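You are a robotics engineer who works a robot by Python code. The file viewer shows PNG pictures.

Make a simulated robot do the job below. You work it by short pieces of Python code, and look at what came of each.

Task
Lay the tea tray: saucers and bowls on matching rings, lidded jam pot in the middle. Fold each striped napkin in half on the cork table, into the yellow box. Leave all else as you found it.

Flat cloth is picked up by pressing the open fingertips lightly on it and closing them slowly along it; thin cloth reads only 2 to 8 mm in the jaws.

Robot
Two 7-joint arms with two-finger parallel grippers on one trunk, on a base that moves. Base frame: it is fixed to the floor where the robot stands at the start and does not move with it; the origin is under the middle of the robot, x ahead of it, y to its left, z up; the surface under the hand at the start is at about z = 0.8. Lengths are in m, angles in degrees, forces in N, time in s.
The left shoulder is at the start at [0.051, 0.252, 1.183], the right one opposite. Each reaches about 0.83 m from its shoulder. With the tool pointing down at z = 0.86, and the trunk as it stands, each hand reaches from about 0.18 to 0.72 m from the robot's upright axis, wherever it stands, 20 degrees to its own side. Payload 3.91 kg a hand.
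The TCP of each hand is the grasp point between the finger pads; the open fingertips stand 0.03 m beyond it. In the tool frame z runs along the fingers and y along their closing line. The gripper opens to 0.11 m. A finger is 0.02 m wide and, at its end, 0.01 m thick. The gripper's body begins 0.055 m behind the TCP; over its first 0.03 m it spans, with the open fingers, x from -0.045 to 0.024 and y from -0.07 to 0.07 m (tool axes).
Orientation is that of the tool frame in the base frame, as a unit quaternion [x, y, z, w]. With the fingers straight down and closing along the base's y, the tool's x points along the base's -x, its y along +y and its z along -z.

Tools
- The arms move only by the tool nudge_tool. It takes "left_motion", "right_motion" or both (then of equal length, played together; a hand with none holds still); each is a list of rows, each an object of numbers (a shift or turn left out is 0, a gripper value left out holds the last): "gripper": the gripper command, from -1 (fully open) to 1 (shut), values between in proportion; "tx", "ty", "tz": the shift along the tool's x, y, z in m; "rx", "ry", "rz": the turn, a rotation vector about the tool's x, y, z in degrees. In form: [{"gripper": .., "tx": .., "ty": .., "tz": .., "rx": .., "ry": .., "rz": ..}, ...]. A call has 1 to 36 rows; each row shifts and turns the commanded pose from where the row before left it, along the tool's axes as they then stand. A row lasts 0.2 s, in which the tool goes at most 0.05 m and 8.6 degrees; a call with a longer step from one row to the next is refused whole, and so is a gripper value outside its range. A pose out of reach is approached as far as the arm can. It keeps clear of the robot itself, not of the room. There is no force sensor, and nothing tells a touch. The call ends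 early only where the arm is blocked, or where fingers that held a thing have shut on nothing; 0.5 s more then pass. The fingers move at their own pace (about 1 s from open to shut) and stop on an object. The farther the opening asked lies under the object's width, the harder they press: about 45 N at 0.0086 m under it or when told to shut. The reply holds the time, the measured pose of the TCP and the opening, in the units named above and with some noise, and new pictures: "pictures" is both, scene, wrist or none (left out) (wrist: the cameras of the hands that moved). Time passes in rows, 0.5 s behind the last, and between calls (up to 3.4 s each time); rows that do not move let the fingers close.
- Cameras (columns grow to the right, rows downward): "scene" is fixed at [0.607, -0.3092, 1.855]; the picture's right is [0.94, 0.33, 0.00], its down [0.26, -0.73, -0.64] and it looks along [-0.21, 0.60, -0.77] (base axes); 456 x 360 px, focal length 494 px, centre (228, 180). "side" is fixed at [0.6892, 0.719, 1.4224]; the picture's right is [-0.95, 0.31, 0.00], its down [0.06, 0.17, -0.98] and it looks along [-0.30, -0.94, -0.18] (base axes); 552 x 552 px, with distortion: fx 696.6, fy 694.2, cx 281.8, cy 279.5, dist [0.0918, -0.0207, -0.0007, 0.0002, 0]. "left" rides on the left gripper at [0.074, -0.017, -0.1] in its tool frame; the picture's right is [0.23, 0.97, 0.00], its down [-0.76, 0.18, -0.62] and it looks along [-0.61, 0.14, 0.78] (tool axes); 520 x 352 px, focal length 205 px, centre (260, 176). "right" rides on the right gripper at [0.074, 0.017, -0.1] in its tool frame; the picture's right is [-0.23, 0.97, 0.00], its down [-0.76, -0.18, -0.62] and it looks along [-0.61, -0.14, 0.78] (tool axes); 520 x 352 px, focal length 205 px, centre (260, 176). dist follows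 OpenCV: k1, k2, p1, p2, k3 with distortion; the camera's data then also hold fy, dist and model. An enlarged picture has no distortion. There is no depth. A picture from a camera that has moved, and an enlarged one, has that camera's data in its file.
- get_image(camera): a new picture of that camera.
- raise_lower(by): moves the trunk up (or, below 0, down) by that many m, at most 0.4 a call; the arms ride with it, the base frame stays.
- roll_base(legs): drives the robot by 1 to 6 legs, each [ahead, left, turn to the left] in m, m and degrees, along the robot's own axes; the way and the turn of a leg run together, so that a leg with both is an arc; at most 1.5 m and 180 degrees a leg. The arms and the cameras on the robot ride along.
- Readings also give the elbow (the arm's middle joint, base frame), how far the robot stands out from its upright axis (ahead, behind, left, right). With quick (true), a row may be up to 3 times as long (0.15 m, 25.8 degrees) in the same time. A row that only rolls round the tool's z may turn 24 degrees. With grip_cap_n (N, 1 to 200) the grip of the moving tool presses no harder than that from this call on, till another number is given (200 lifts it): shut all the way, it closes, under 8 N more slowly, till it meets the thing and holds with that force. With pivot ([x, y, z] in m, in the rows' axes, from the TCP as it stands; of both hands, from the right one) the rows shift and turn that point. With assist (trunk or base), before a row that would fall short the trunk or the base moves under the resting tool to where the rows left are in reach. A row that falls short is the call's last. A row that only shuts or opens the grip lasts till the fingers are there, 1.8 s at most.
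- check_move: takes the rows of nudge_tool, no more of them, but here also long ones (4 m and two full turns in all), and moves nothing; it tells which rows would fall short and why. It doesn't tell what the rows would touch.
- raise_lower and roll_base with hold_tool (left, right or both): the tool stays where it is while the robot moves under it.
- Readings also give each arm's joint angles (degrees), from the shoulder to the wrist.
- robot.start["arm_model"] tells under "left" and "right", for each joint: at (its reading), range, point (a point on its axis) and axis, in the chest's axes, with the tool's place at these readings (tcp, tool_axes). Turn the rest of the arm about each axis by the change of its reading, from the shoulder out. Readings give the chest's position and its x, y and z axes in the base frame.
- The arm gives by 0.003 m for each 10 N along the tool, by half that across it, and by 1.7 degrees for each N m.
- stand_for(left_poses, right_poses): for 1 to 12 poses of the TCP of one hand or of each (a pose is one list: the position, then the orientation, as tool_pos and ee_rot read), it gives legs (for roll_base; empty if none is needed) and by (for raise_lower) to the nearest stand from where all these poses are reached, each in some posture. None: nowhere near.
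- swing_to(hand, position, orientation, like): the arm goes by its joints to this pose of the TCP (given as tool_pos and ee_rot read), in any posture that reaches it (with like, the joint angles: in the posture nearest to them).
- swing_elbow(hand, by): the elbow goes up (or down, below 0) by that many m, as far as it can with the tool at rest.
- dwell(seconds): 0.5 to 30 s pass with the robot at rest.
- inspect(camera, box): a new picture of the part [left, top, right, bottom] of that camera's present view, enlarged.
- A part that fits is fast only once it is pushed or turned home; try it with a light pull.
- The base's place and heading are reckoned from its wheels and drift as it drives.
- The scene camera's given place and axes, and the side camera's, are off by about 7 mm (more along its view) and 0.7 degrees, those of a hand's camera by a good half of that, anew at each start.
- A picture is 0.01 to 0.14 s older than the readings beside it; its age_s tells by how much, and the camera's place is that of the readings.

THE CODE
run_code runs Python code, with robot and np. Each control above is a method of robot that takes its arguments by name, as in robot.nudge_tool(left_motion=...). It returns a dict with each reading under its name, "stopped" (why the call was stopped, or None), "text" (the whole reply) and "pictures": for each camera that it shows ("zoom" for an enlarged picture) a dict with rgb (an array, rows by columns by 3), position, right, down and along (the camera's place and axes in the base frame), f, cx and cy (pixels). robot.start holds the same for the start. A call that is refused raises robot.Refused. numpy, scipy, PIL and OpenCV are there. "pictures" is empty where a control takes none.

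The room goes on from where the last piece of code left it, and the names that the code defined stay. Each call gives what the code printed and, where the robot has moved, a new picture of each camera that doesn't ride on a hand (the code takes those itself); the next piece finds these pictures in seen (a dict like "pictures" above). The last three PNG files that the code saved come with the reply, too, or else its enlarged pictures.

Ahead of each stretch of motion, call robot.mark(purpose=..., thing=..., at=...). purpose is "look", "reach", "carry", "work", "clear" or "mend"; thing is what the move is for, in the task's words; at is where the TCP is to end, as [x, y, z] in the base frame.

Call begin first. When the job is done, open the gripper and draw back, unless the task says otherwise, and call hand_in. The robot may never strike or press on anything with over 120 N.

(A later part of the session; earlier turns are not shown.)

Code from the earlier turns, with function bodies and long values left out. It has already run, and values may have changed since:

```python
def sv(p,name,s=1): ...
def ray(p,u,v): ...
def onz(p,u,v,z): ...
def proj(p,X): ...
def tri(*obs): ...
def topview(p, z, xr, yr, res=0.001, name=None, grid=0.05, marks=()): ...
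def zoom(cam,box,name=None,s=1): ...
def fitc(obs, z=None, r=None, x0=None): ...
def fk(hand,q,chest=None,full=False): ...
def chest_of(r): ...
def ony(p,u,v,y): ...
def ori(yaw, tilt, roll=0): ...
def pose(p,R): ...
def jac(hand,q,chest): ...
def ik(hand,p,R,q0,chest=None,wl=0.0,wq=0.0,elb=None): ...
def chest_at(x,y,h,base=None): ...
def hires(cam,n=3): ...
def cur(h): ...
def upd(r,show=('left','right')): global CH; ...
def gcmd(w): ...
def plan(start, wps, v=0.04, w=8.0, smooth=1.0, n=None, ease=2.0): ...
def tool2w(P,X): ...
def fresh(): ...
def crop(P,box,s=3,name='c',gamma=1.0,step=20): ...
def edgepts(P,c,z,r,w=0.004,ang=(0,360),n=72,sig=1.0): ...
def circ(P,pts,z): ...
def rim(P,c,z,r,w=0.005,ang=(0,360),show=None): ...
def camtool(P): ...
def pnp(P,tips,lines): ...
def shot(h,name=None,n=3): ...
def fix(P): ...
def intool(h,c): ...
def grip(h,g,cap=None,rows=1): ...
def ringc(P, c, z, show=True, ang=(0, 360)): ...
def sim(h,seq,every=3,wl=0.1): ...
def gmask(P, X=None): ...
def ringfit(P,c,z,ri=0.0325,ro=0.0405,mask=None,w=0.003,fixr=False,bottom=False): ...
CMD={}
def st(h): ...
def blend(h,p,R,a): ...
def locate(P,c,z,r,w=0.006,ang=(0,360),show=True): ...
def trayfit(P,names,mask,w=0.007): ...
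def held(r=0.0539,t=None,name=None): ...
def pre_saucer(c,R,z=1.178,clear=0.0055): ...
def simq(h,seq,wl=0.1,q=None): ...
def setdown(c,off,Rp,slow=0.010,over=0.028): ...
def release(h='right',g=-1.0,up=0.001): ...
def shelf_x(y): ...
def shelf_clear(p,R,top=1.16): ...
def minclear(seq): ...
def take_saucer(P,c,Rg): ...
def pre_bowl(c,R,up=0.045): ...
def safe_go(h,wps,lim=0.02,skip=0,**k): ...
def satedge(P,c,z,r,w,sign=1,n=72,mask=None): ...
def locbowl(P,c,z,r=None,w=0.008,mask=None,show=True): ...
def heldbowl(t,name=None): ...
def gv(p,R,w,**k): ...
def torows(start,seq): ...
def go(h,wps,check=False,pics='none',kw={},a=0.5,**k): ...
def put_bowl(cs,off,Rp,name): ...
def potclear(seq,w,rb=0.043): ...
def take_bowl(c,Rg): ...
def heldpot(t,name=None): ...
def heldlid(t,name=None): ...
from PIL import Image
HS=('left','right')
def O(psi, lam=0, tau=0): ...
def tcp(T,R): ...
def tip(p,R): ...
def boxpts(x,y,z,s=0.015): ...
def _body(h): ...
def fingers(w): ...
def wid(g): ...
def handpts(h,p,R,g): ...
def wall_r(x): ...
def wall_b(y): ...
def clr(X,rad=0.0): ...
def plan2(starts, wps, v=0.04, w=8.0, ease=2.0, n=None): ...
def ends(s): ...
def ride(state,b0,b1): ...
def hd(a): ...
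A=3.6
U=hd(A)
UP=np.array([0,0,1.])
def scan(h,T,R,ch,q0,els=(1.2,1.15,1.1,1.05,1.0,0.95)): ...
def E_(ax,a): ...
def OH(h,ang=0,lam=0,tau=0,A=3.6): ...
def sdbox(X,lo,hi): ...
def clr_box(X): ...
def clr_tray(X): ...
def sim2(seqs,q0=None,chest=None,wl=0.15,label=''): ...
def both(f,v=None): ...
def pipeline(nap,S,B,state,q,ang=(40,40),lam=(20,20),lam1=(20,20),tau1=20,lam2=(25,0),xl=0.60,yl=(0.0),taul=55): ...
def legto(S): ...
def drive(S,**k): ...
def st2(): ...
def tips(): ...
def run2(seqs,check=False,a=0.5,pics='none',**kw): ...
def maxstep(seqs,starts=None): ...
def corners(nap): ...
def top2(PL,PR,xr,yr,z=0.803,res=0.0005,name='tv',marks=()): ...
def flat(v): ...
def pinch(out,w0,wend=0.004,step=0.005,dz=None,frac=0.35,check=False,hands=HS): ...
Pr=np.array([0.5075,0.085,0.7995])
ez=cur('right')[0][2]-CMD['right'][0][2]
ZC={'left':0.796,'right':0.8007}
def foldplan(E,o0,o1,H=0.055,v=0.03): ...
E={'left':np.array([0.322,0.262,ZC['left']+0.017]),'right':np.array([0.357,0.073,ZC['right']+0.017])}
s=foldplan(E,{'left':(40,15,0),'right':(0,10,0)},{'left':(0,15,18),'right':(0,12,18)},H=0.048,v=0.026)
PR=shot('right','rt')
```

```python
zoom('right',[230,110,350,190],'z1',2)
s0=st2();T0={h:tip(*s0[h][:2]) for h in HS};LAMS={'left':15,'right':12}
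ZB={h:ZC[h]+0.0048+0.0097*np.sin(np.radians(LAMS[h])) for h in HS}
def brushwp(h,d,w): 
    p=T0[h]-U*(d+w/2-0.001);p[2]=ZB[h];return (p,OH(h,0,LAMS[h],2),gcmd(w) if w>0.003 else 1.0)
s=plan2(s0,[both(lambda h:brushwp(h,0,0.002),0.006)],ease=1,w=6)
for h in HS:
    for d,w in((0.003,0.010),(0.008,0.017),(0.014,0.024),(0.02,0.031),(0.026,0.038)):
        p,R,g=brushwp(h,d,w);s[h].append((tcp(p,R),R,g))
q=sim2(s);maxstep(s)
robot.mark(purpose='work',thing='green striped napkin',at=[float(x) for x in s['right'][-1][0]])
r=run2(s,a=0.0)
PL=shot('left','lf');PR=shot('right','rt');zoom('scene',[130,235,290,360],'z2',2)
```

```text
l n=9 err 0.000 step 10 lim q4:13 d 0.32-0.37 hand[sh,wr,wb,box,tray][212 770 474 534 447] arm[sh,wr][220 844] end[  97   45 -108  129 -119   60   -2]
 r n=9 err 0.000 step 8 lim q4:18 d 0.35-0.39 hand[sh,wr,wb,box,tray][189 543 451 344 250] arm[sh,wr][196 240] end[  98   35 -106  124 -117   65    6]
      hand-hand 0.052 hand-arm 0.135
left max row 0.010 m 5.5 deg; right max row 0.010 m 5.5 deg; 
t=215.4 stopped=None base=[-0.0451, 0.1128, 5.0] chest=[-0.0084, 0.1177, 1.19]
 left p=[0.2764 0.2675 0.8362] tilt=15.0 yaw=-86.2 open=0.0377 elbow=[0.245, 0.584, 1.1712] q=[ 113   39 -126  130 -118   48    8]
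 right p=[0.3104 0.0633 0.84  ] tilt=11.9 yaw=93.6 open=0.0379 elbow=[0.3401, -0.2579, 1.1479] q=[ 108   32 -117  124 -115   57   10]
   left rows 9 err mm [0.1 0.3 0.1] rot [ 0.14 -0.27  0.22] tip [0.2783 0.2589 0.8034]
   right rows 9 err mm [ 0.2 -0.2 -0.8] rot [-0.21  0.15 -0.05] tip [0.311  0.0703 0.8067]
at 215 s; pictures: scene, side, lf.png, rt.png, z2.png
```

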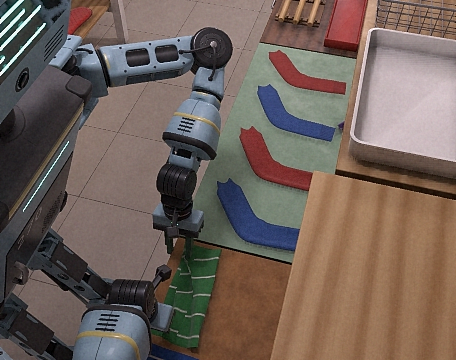

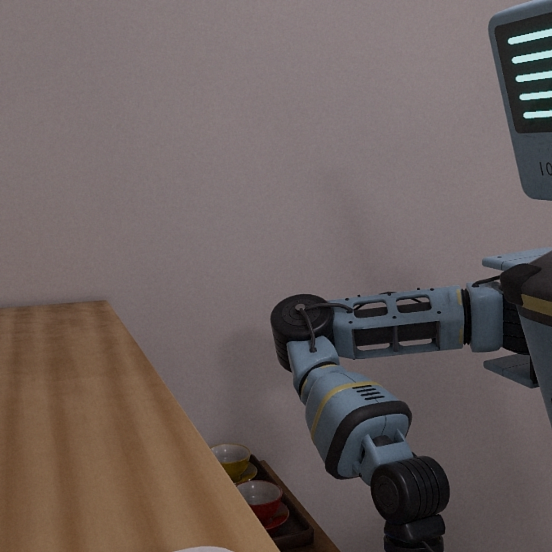

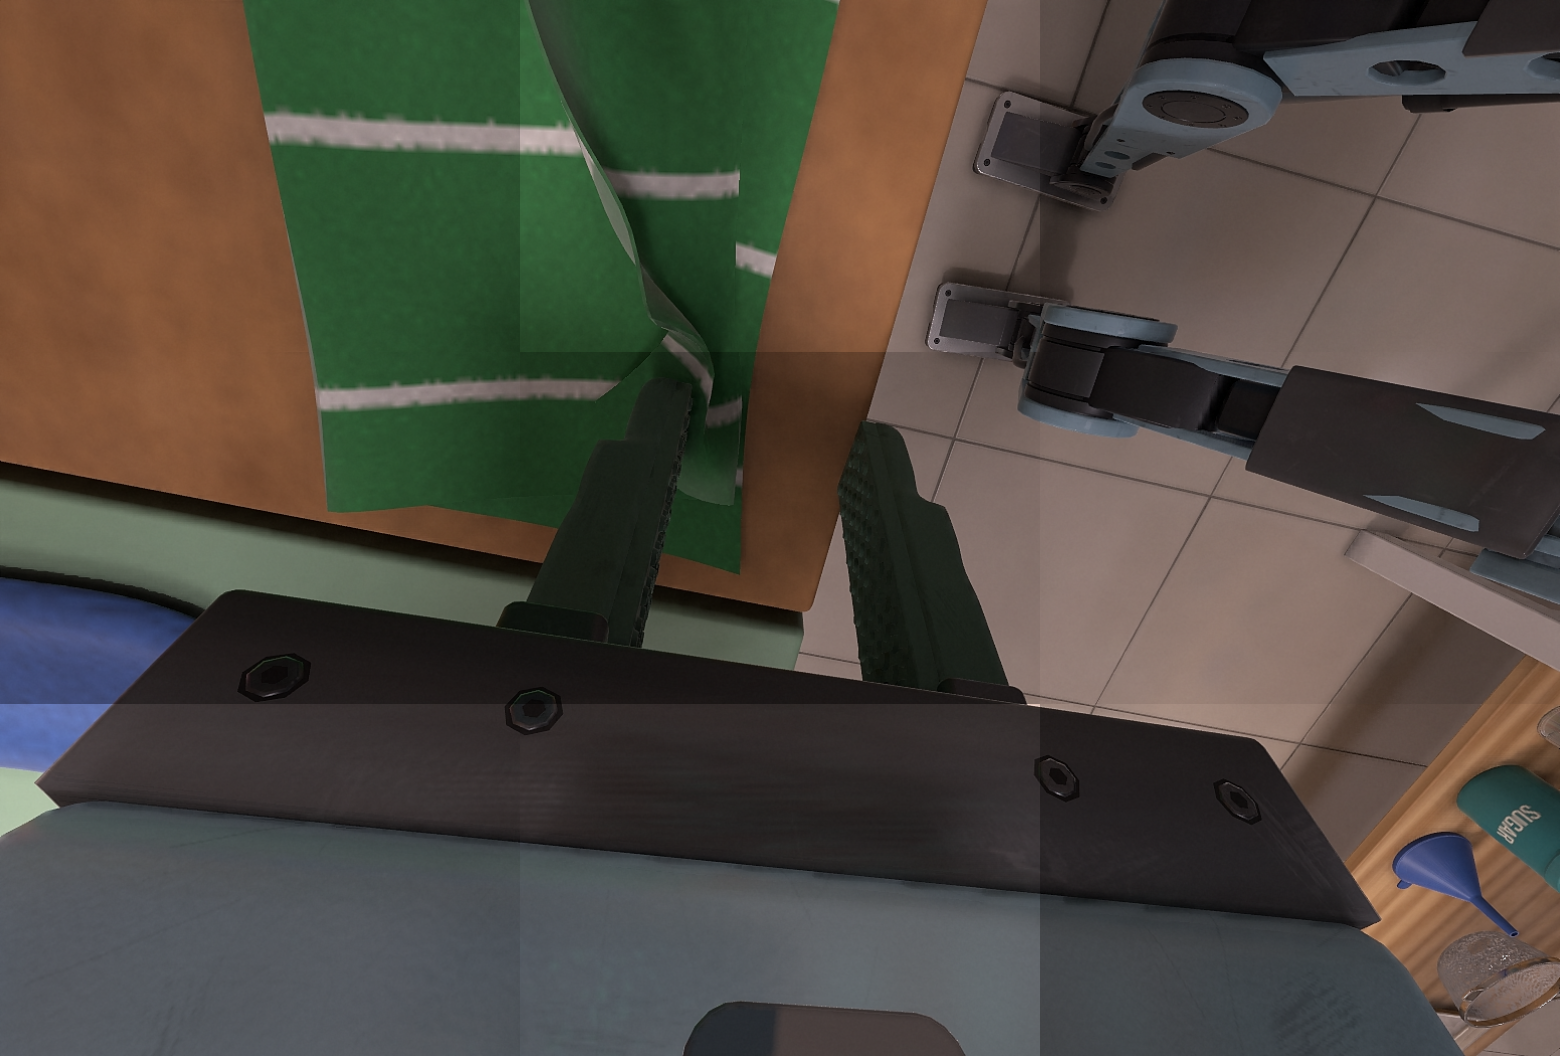

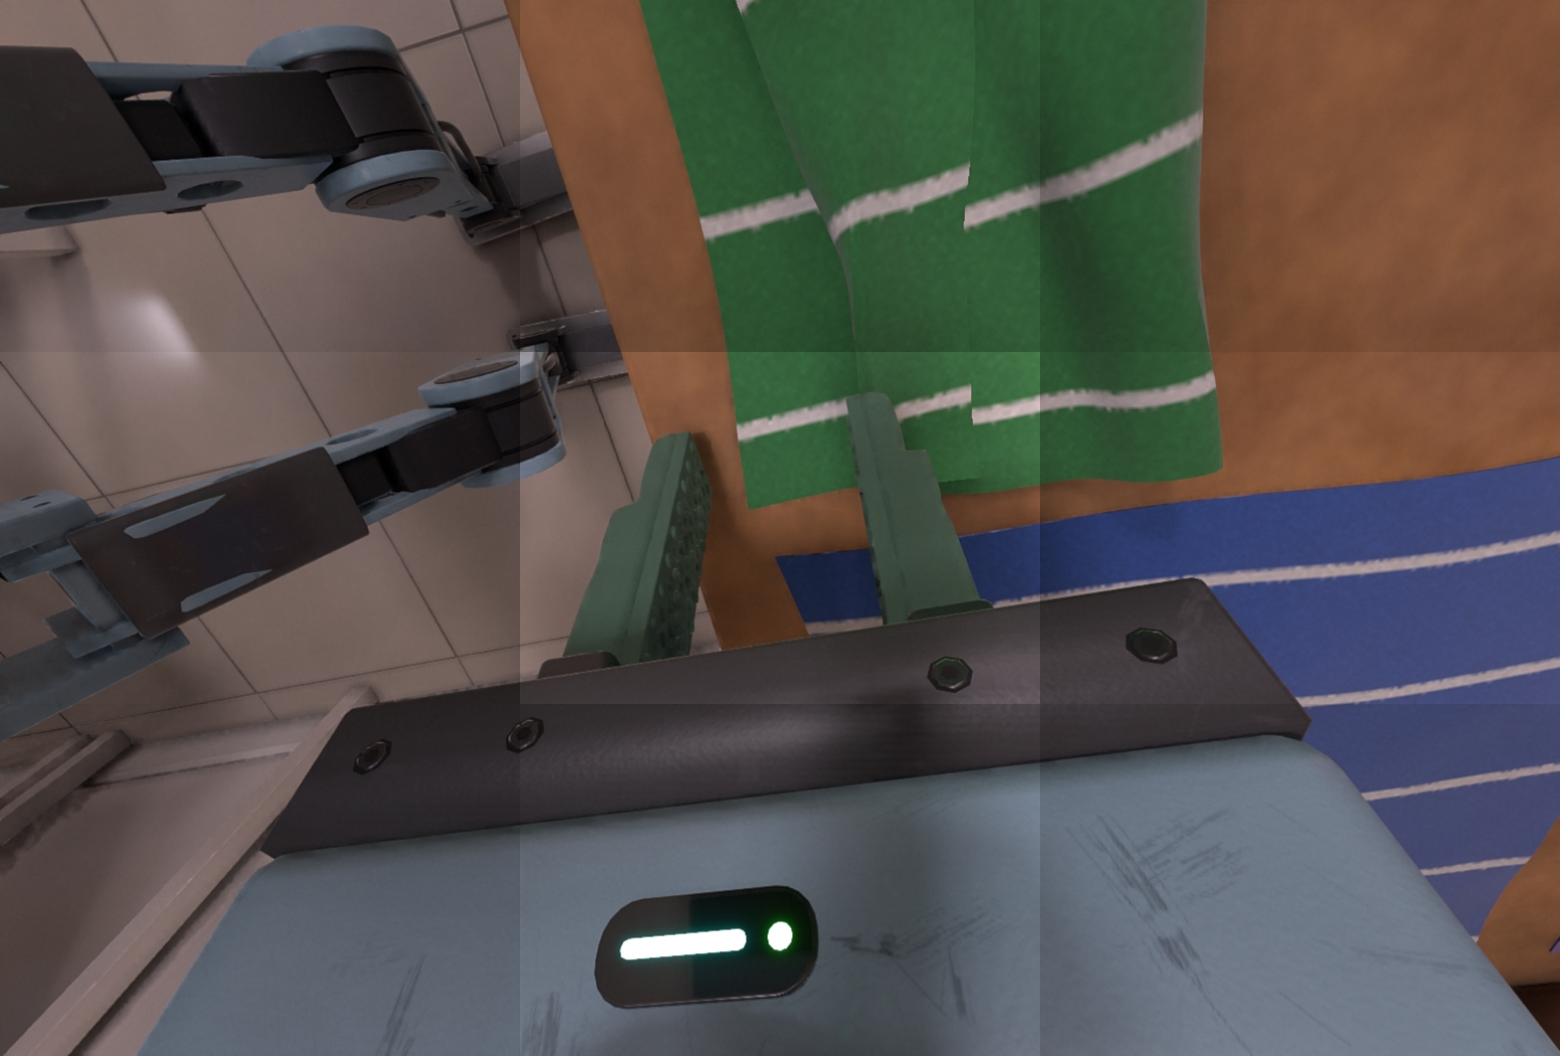

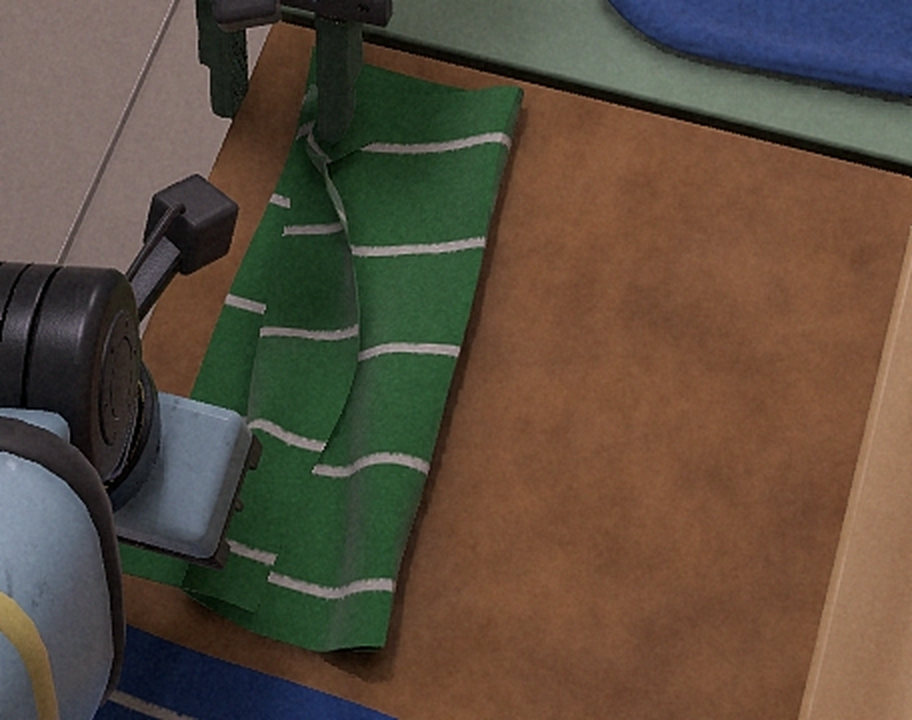

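```python
T0={h:tip(*st(h)[:2]) for h in HS}
H1={'left':np.array([0.385,0.272,ZC['left']+0.055]),'right':np.array([0.405,0.076,ZC['right']+0.055])}
s=plan2(st2(),[both(lambda h:(T0[h]+UP*0.032+U*0.004,None,None),0.02),both(lambda h:(H1[h],OH(h,0,15,0),gcmd(0.08 if h=='left' else 0.06)))])
q=sim2(s)
robot.mark(purpose='reach',thing='green striped napkin',at=[float(x) for x in s['right'][-1][0]])
r=run2(s)
PL=shot('left');PR=shot('right');zoom('scene',[130,235,290,360],'z2',2)
def top2(PL,PR,xr,yr,z=(0.7965,0.801),res=0.0005,name='tv',marks=(),grid=0.05):
    a=topview(PL,z[0],xr,yr,res,None,marks=marks,grid=grid);b=topview(PR,z[1],xr,yr,res,None,marks=marks,grid=grid)
    im=Image.new('RGB',(a.width*2+10,a.height));im.paste(a,(0,0));im.paste(b,(a.width+10,0));im.save(name+'.png')
top2(PL,PR,(0.25,0.48),(0.02,0.34),z=(0.80,0.8045),res=0.0004,grid=0.02)
sv(PL,'lf')
```

```text
l n=7 err 0.000 step 7 lim q4:13 d 0.32-0.41 hand[sh,wr,wb,box,tray][131 771 407 519 448] arm[sh,wr][136 845] end[ 109   41 -106  111  -94   60  -22]
 r n=7 err 0.000 step 7 lim q4:18 d 0.35-0.42 hand[sh,wr,wb,box,tray][122 529 398 317 251] arm[sh,wr][126 240] end[ 106   35 -102  109  -96   62  -14]
      hand-hand 0.052 hand-arm 0.136
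t=217.4 stopped=None base=[-0.0451, 0.1128, 5.0] chest=[-0.0082, 0.1178, 1.1897]
 left p=[0.3853 0.2814 0.8834] tilt=14.9 yaw=-86.4 open=0.0804 elbow=[0.2521, 0.573, 1.2061] q=[ 120   37 -121  111  -88   49  -21]
 right p=[0.4062 0.0668 0.8874] tilt=14.7 yaw=93.7 open=0.0595 elbow=[0.339, -0.263, 1.1759] q=[ 113   33 -111  109  -93   56  -13]
   left rows 7 err mm [ 0.9  0.6 -0.4] rot [ 0.13 -0.09  0.01] tip [0.3859 0.2727 0.8505]
   right rows 7 err mm [ 0.6 -0.4 -1.1] rot [-0.27 -0.08  0.07] tip [0.4057 0.0754 0.8545]
at 217 s; pictures: scene, side, z2.png, tv.png, lf.png
```

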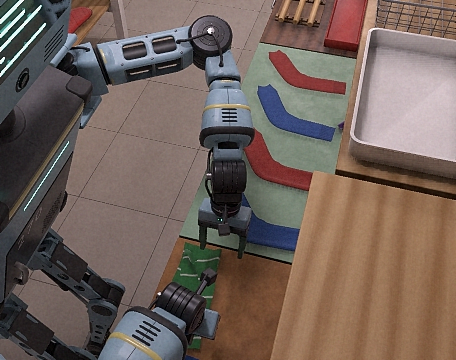

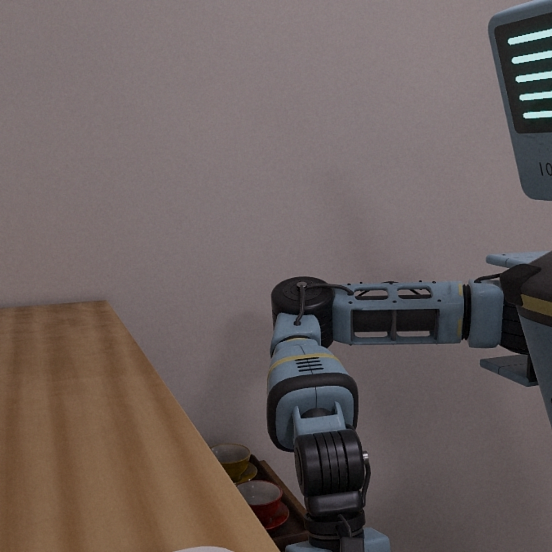

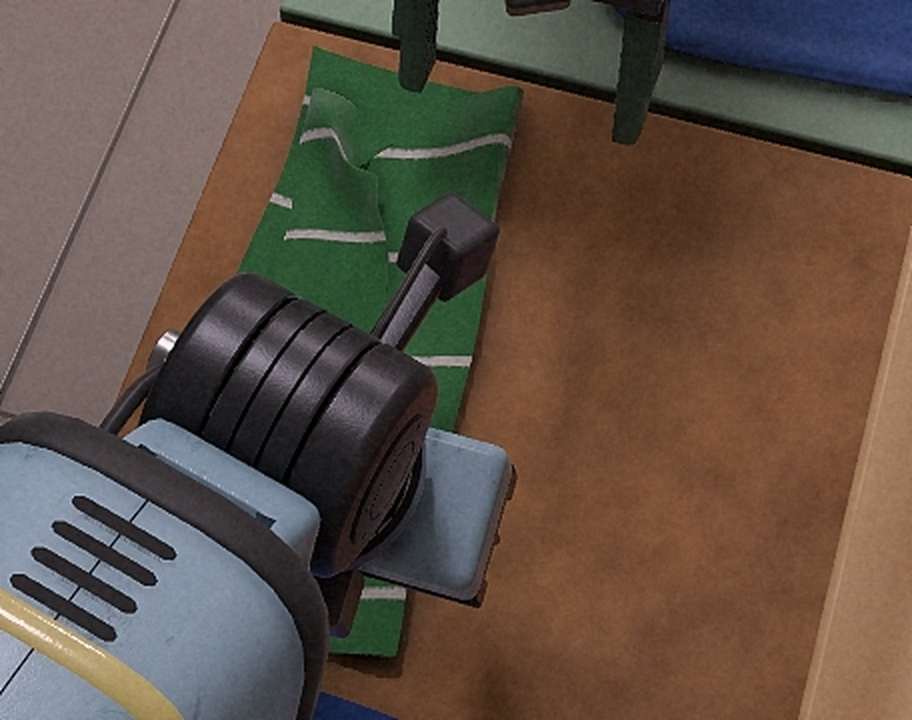

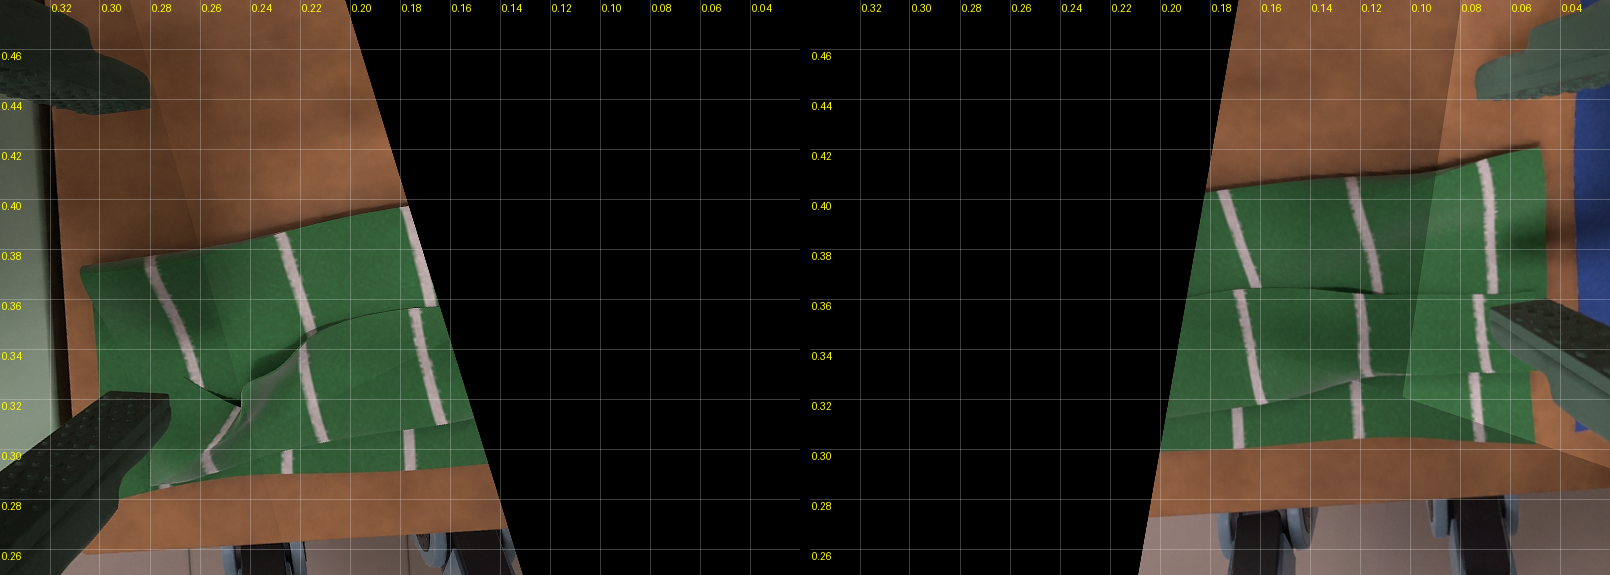

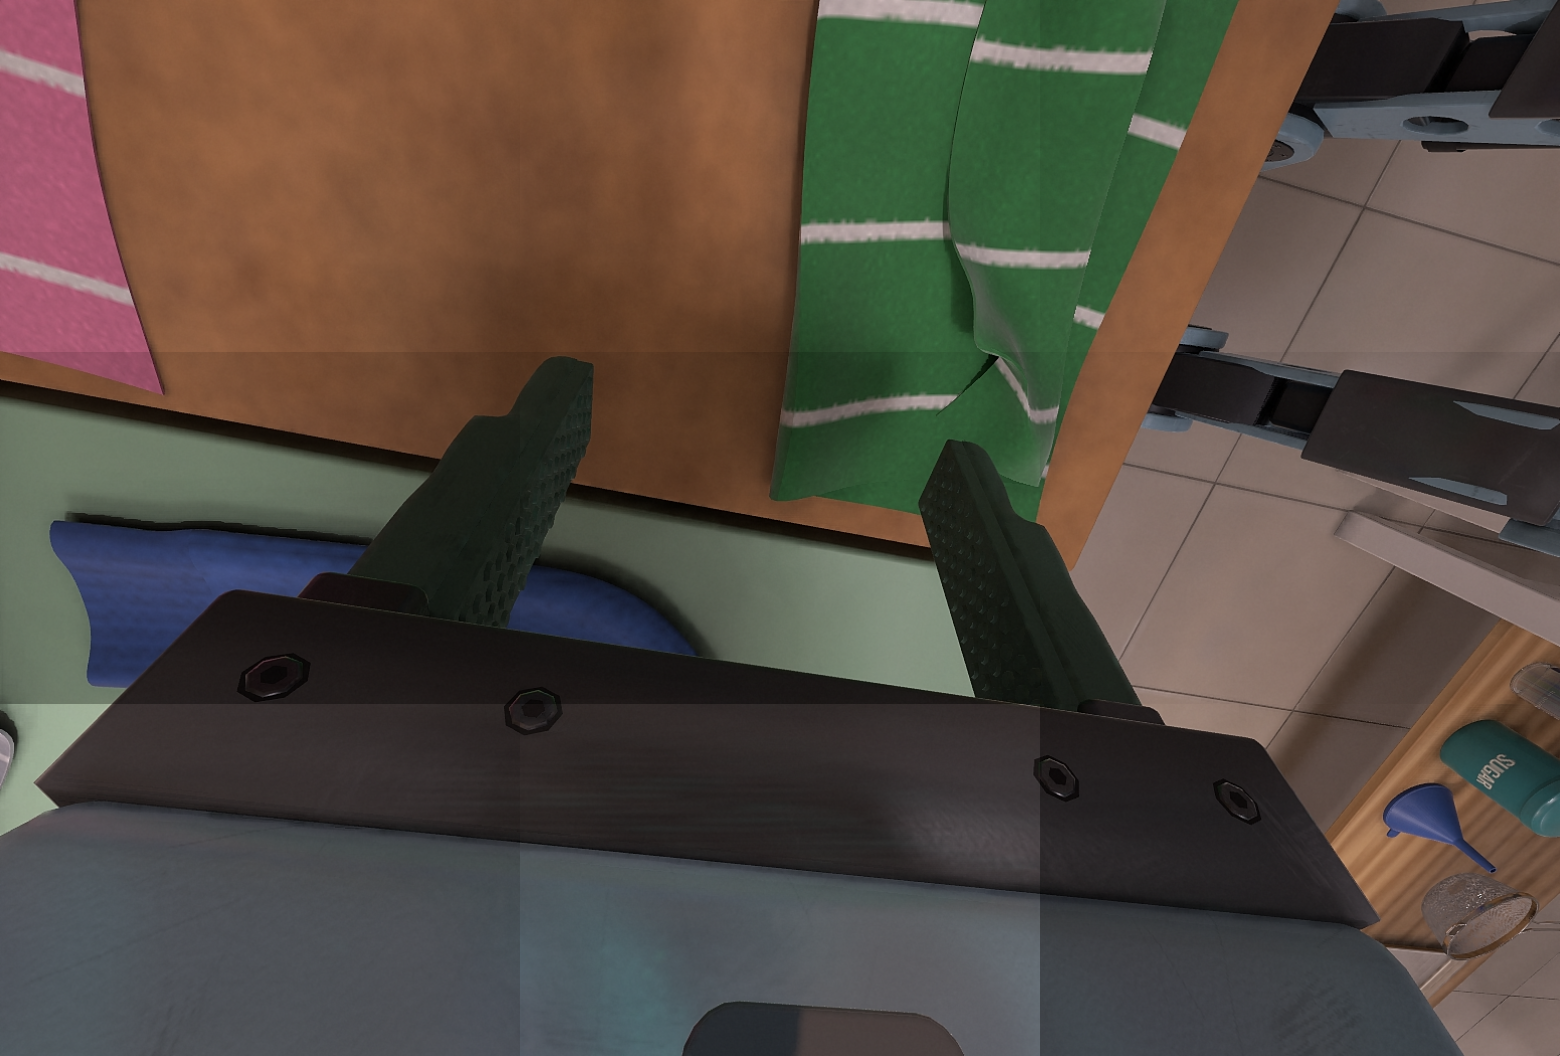

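```python
P={'left':np.array([0.3555,0.268,0.7975]),'right':np.array([0.413,0.077,0.8012])}
RP={'left':OH('left',14,15,0),'right':OH('right',0,15,0)};W0={'left':0.032,'right':0.04}
s=plan2(st2(),[both(lambda h:(P[h]+UP*0.022,RP[h],gcmd(W0[h])),0.012),both(lambda h:(P[h]+UP*0.007,None,None),0.012),both(lambda h:(P[h],None,None),0.005)])
q=sim2(s)
r=run2(s,a=0.0)
zoom('left',[190,100,330,195],'z1',2);zoom('right',[195,100,335,195],'z2',2)
```

```text
l n=9 err 0.000 step 6 lim q4:26 d 0.38-0.41 hand[sh,wr,wb,box,tray][132 775 408 519 451] arm[sh,wr][138 847] end[ 101   42 -108  116 -110   56    2]
 r n=9 err 0.000 step 1 lim q4:34 d 0.42-0.44 hand[sh,wr,wb,box,tray][120 529 390 301 244] arm[sh,wr][126 248] end[ 100   33 -103  103 -101   59  -16]
      hand-hand 0.067 hand-arm 0.151
t=219.5 stopped=None base=[-0.0451, 0.1129, 5.0] chest=[-0.0096, 0.1177, 1.1916]
 left p=[0.3525 0.2766 0.8325] tilt=14.9 yaw=-72.2 open=0.0326 elbow=[0.2548, 0.57, 1.181] q=[ 115   36 -125  116 -105   44    6]
 right p=[0.414  0.0682 0.8349] tilt=15.0 yaw=93.6 open=0.0403 elbow=[0.342, -0.251, 1.1482] q=[ 107   31 -113  103  -96   51  -16]
   left rows 9 err mm [-0.3  0.2  2.2] rot [-0.    0.21  0.18] tip [0.3551 0.2682 0.7996]
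   right rows 9 err mm [ 0.4 -0.   0.9] rot [0.03 0.1  0.01] tip [0.4134 0.077  0.8021]
at 220 s; pictures: scene, side, z1.png, z2.png
```

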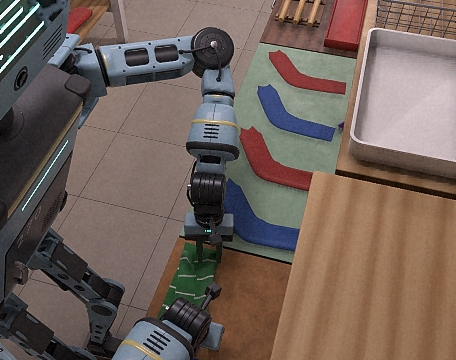

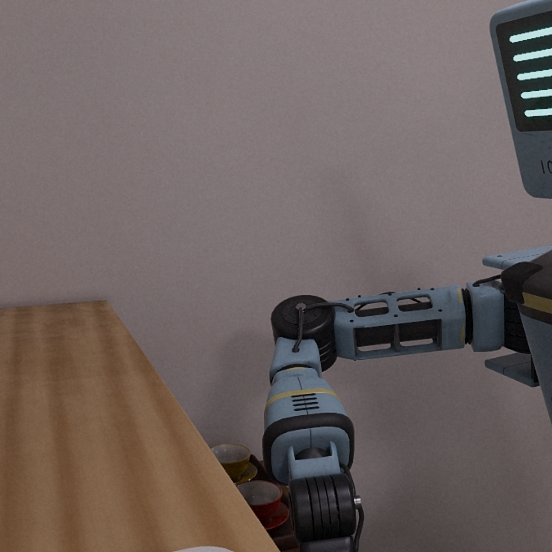

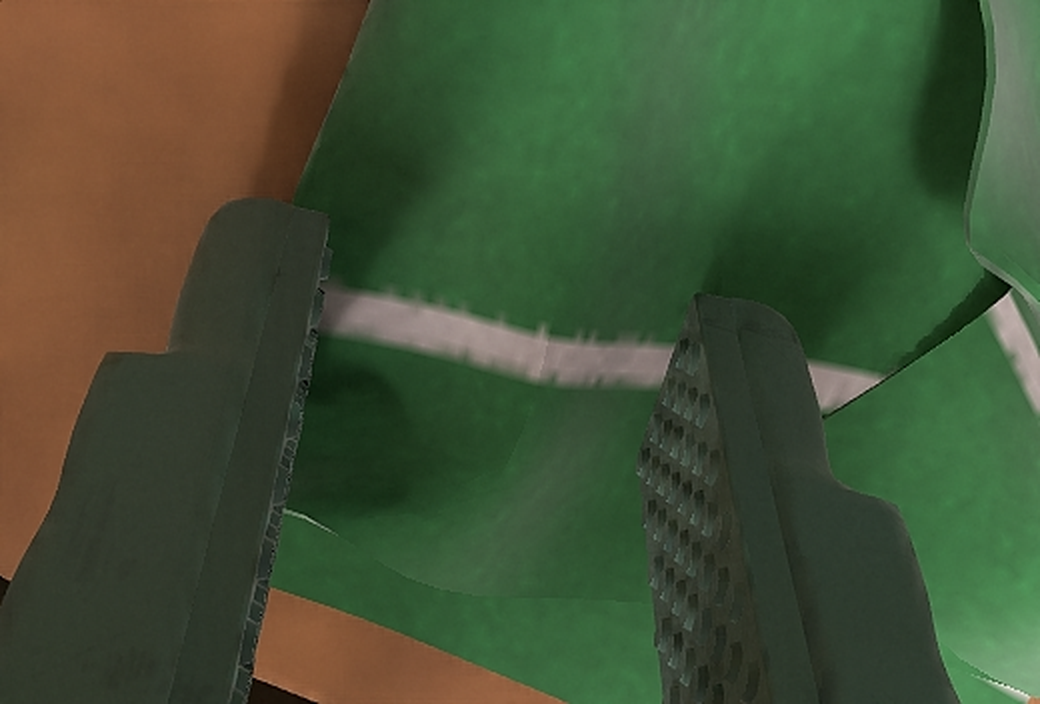

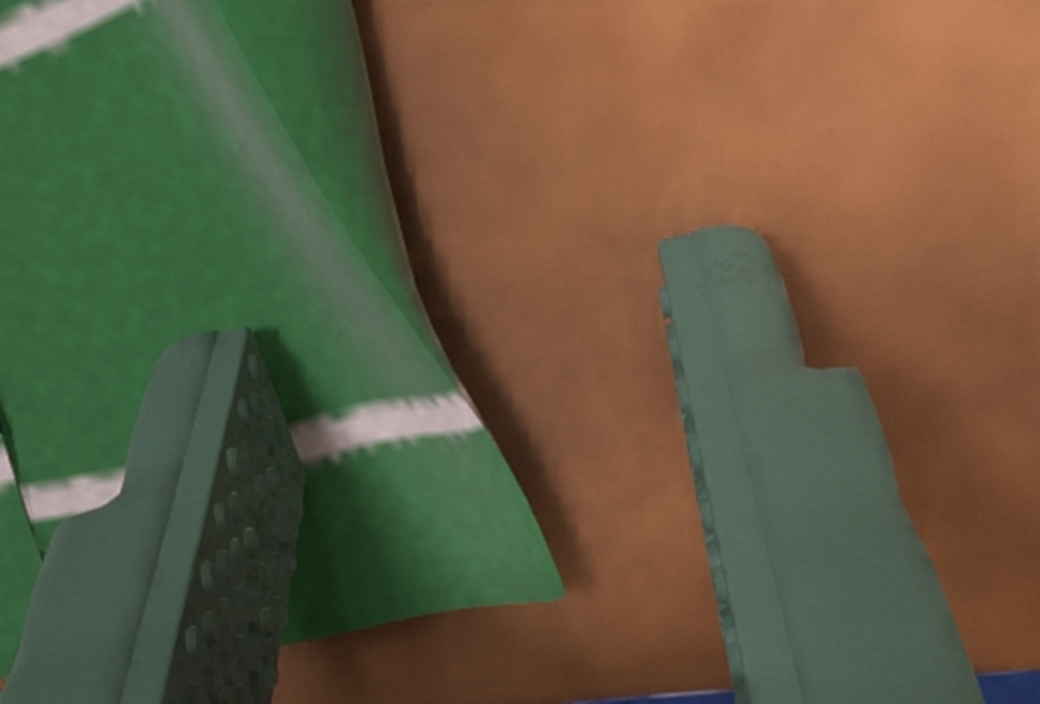

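```python
def per(x): return x if isinstance(x,dict) else {h:x for h in HS}
def pinchseq(s0,out,w0,wend=0.004,step=0.005,dz=0.0,frac=0.35,hands=HS):
    out,w0,dz,frac=per(out),per(w0),per(dz),per(frac);n=int(np.ceil((max(w0.values())-wend)/step));seqs={}
    for h in HS:
        p,R,g=s0[h];L=[]
        for i in range(1,n+1):
            w=w0[h]+(wend-w0[h])*i/n
            L.append((p-out[h]*(w0[h]-w)*frac[h]+UP*dz[h],R,gcmd(w) if i<n else 1.0) if h in hands else (p,R,g))
        seqs[h]=L+[L[-1]]
    return seqs
def pinch(*a,**k): return run2(pinchseq(st2(),*a,**k),a=0.0)
r=pinch({'left':hd(A+14),'right':U},W0,dz={'left':0.0003,'right':-0.0008},frac={'left':-0.45,'right':0.28})
zoom('left',[170,60,350,182],'z1',2);zoom('right',[175,60,355,182],'z2',2);zoom('scene',[130,235,290,360],'z3',2)
```

```text
t=221.8 stopped=None base=[-0.0451, 0.1128, 5.0] chest=[-0.0095, 0.1175, 1.1915]
 left p=[0.3639 0.2797 0.8323] tilt=14.8 yaw=-72.6 open=0.0019 elbow=[0.2561, 0.5689, 1.1809] q=[ 114   36 -125  113 -103   44    3]
 right p=[0.4047 0.0675 0.8351] tilt=15.4 yaw=93.8 open=0.0019 elbow=[0.34, -0.254, 1.1481] q=[ 107   31 -114  105  -98   51  -14]
   left rows 9 err mm [-0.9 -0.5  1.7] rot [ 0.2   0.02 -0.2 ] tip [0.3665 0.2714 0.7994]
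   right rows 9 err mm [ 1.2 -0.1  1.9] rot [ 0.38 -0.07  0.15] tip [0.4042 0.0765 0.8023]
at 222 s; pictures: scene, side, z1.png, z2.png, z3.png
```

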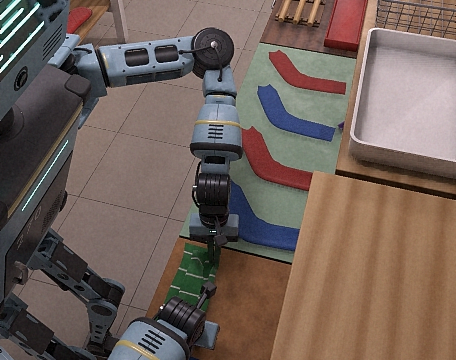

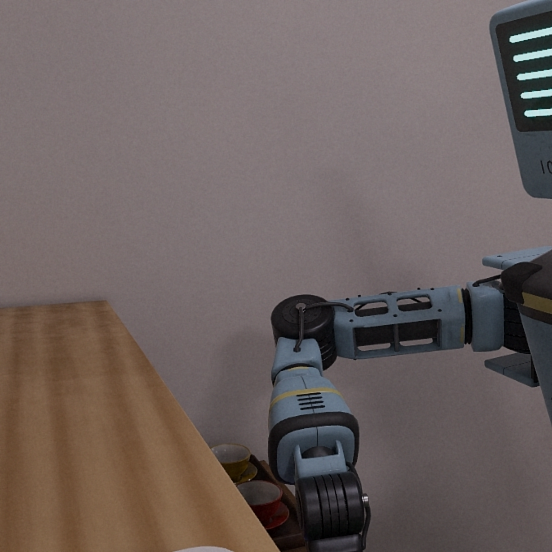

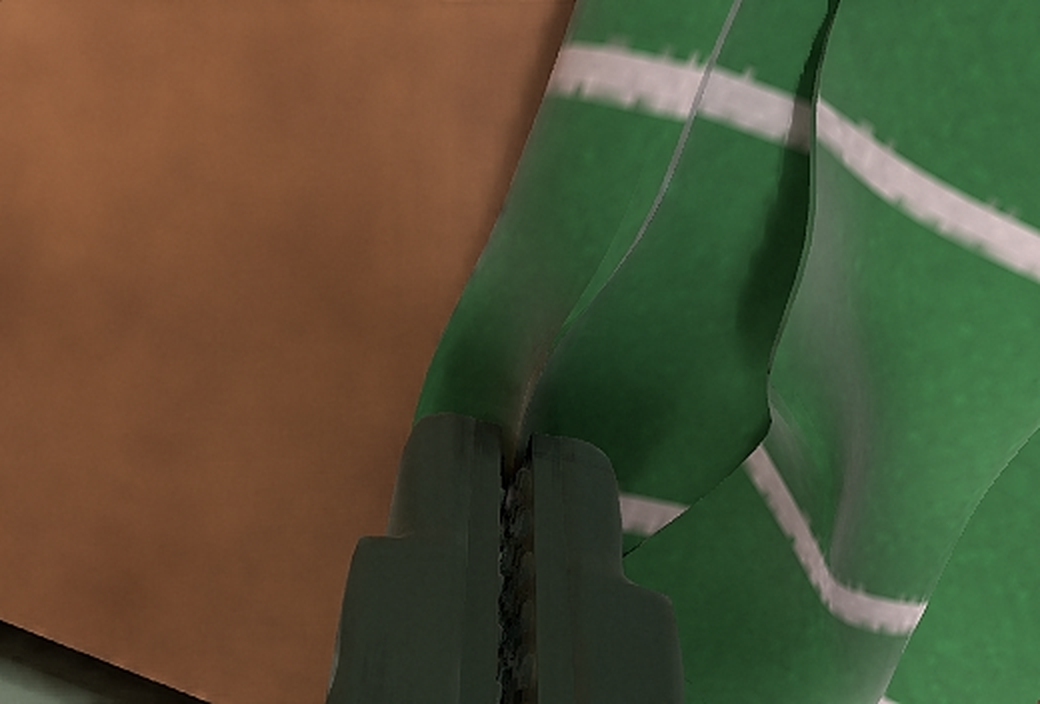

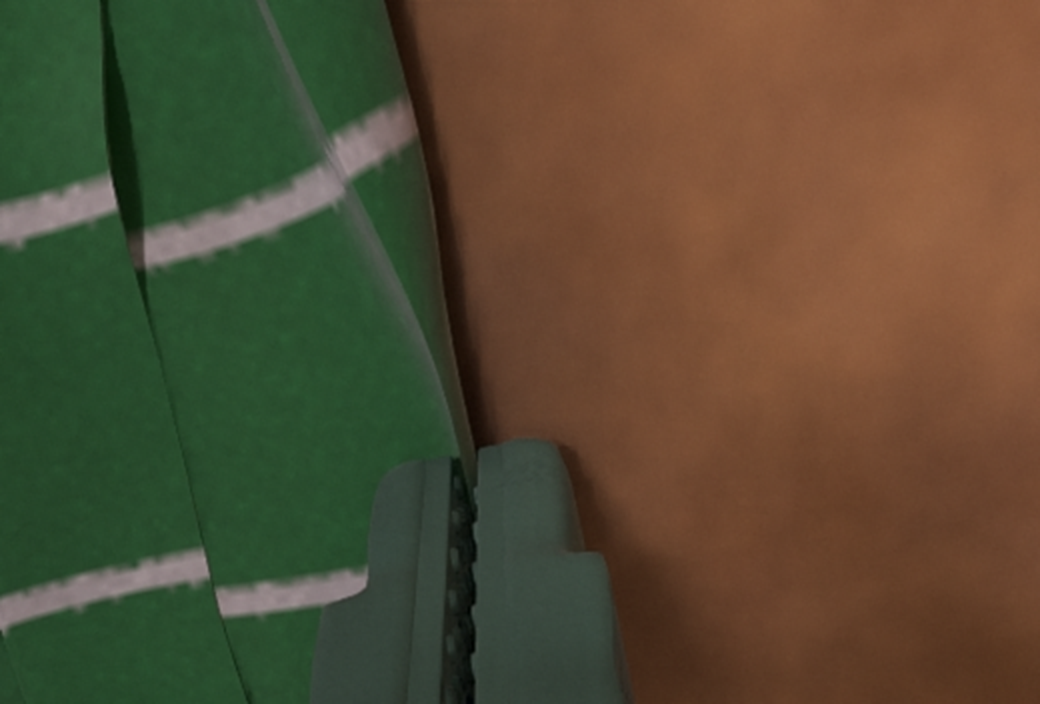

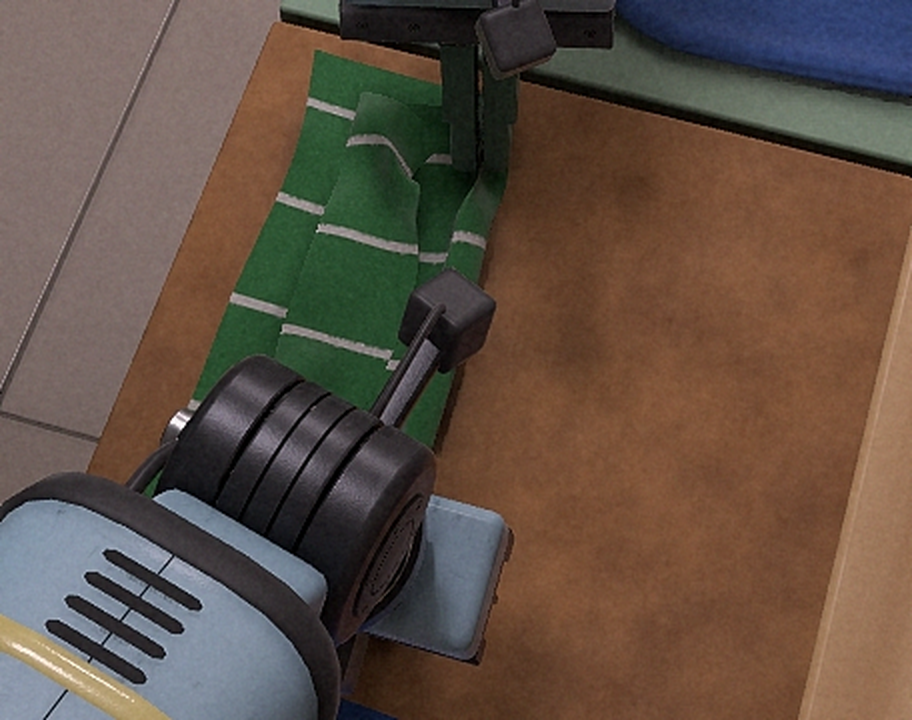

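```python
OFF={'left':np.array([-0.005,0.010,-0.0045]),'right':np.zeros(3)}   # left told frame minus right told frame
def pair(c,half,oL,oR,g=None,a=A):
    return ((np.array(c)+hd(a+90)*half+OFF['left'],OH('left',*oL,A=a),g),(np.array(c)-hd(a+90)*half,OH('right',*oR,A=a),g))
T0={h:tip(*st(h)[:2]) for h in HS};c0=(T0['left']-OFF['left']+T0['right'])/2;print(c0,np.linalg.norm(T0['left']-OFF['left']-T0['right']))
half=0.093
s=plan2(st2(),[both(lambda h:(T0[h]+UP*0.02,None,None),0.015),pair(c0+UP*0.08+U*0.02,half,(0,15,10),(0,15,10))+(0.025,),pair(c0+UP*0.13+U*0.07,half,(0,15,22),(0,15,22))+(0.025,),pair(c0+UP*0.135+U*0.13,half,(0,15,30),(0,15,30))+(0.025,)])
q=sim2(s);maxstep(s)
robot.mark(purpose='mend',thing='green striped napkin',at=[float(x) for x in s['right'][-1][0]])
r=run2(s)
PL=shot('left','lf');PR=shot('right','rt');zoom('scene',[130,200,330,360],'z2',2)
```

```text
[0.3877 0.1691 0.8014] 0.18793244513968252
 l n=12 err 0.000 step 5 lim q3:24 d 0.38-0.42 hand[sh,wr,wb,box,tray][ 77 775 332 519 455] arm[sh,wr][114 849] end[ 111   41 -100  110 -119   56  -16]
 r n=12 err 0.000 step 3 lim q4:27 d 0.39-0.44 hand[sh,wr,wb,box,tray][ 70 529 326 307 245] arm[sh,wr][108 233] end[ 110   35  -98  109 -122   61   -9]
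      hand-hand 0.066 hand-arm 0.151
left max row 0.023 m 6.0 deg; right max row 0.022 m 4.0 deg; 
t=224.6 stopped=None base=[-0.0451, 0.1128, 5.0] chest=[-0.0088, 0.1176, 1.1907]
 left p=[0.4903 0.2884 0.9609] tilt=33.1 yaw=-86.7 open=0.0019 elbow=[0.2469, 0.572, 1.2439] q=[ 127   37 -121  110 -116   44   -8]
 right p=[0.5078 0.0738 0.9651] tilt=33.3 yaw=93.6 open=0.0019 elbow=[0.337, -0.2649, 1.212] q=[ 120   33 -110  109 -119   54   -4]
   left rows 12 err mm [0.6 0.6 0.6] rot [ 0.29  0.01 -0.16] tip [0.5072 0.2807 0.9324]
   right rows 12 err mm [ 0.3 -0.8  0.3] rot [ 0.04 -0.07 -0.02] tip [0.5237 0.0836 0.9367]
at 226 s; pictures: scene, side, lf.png, rt.png, z2.png
```

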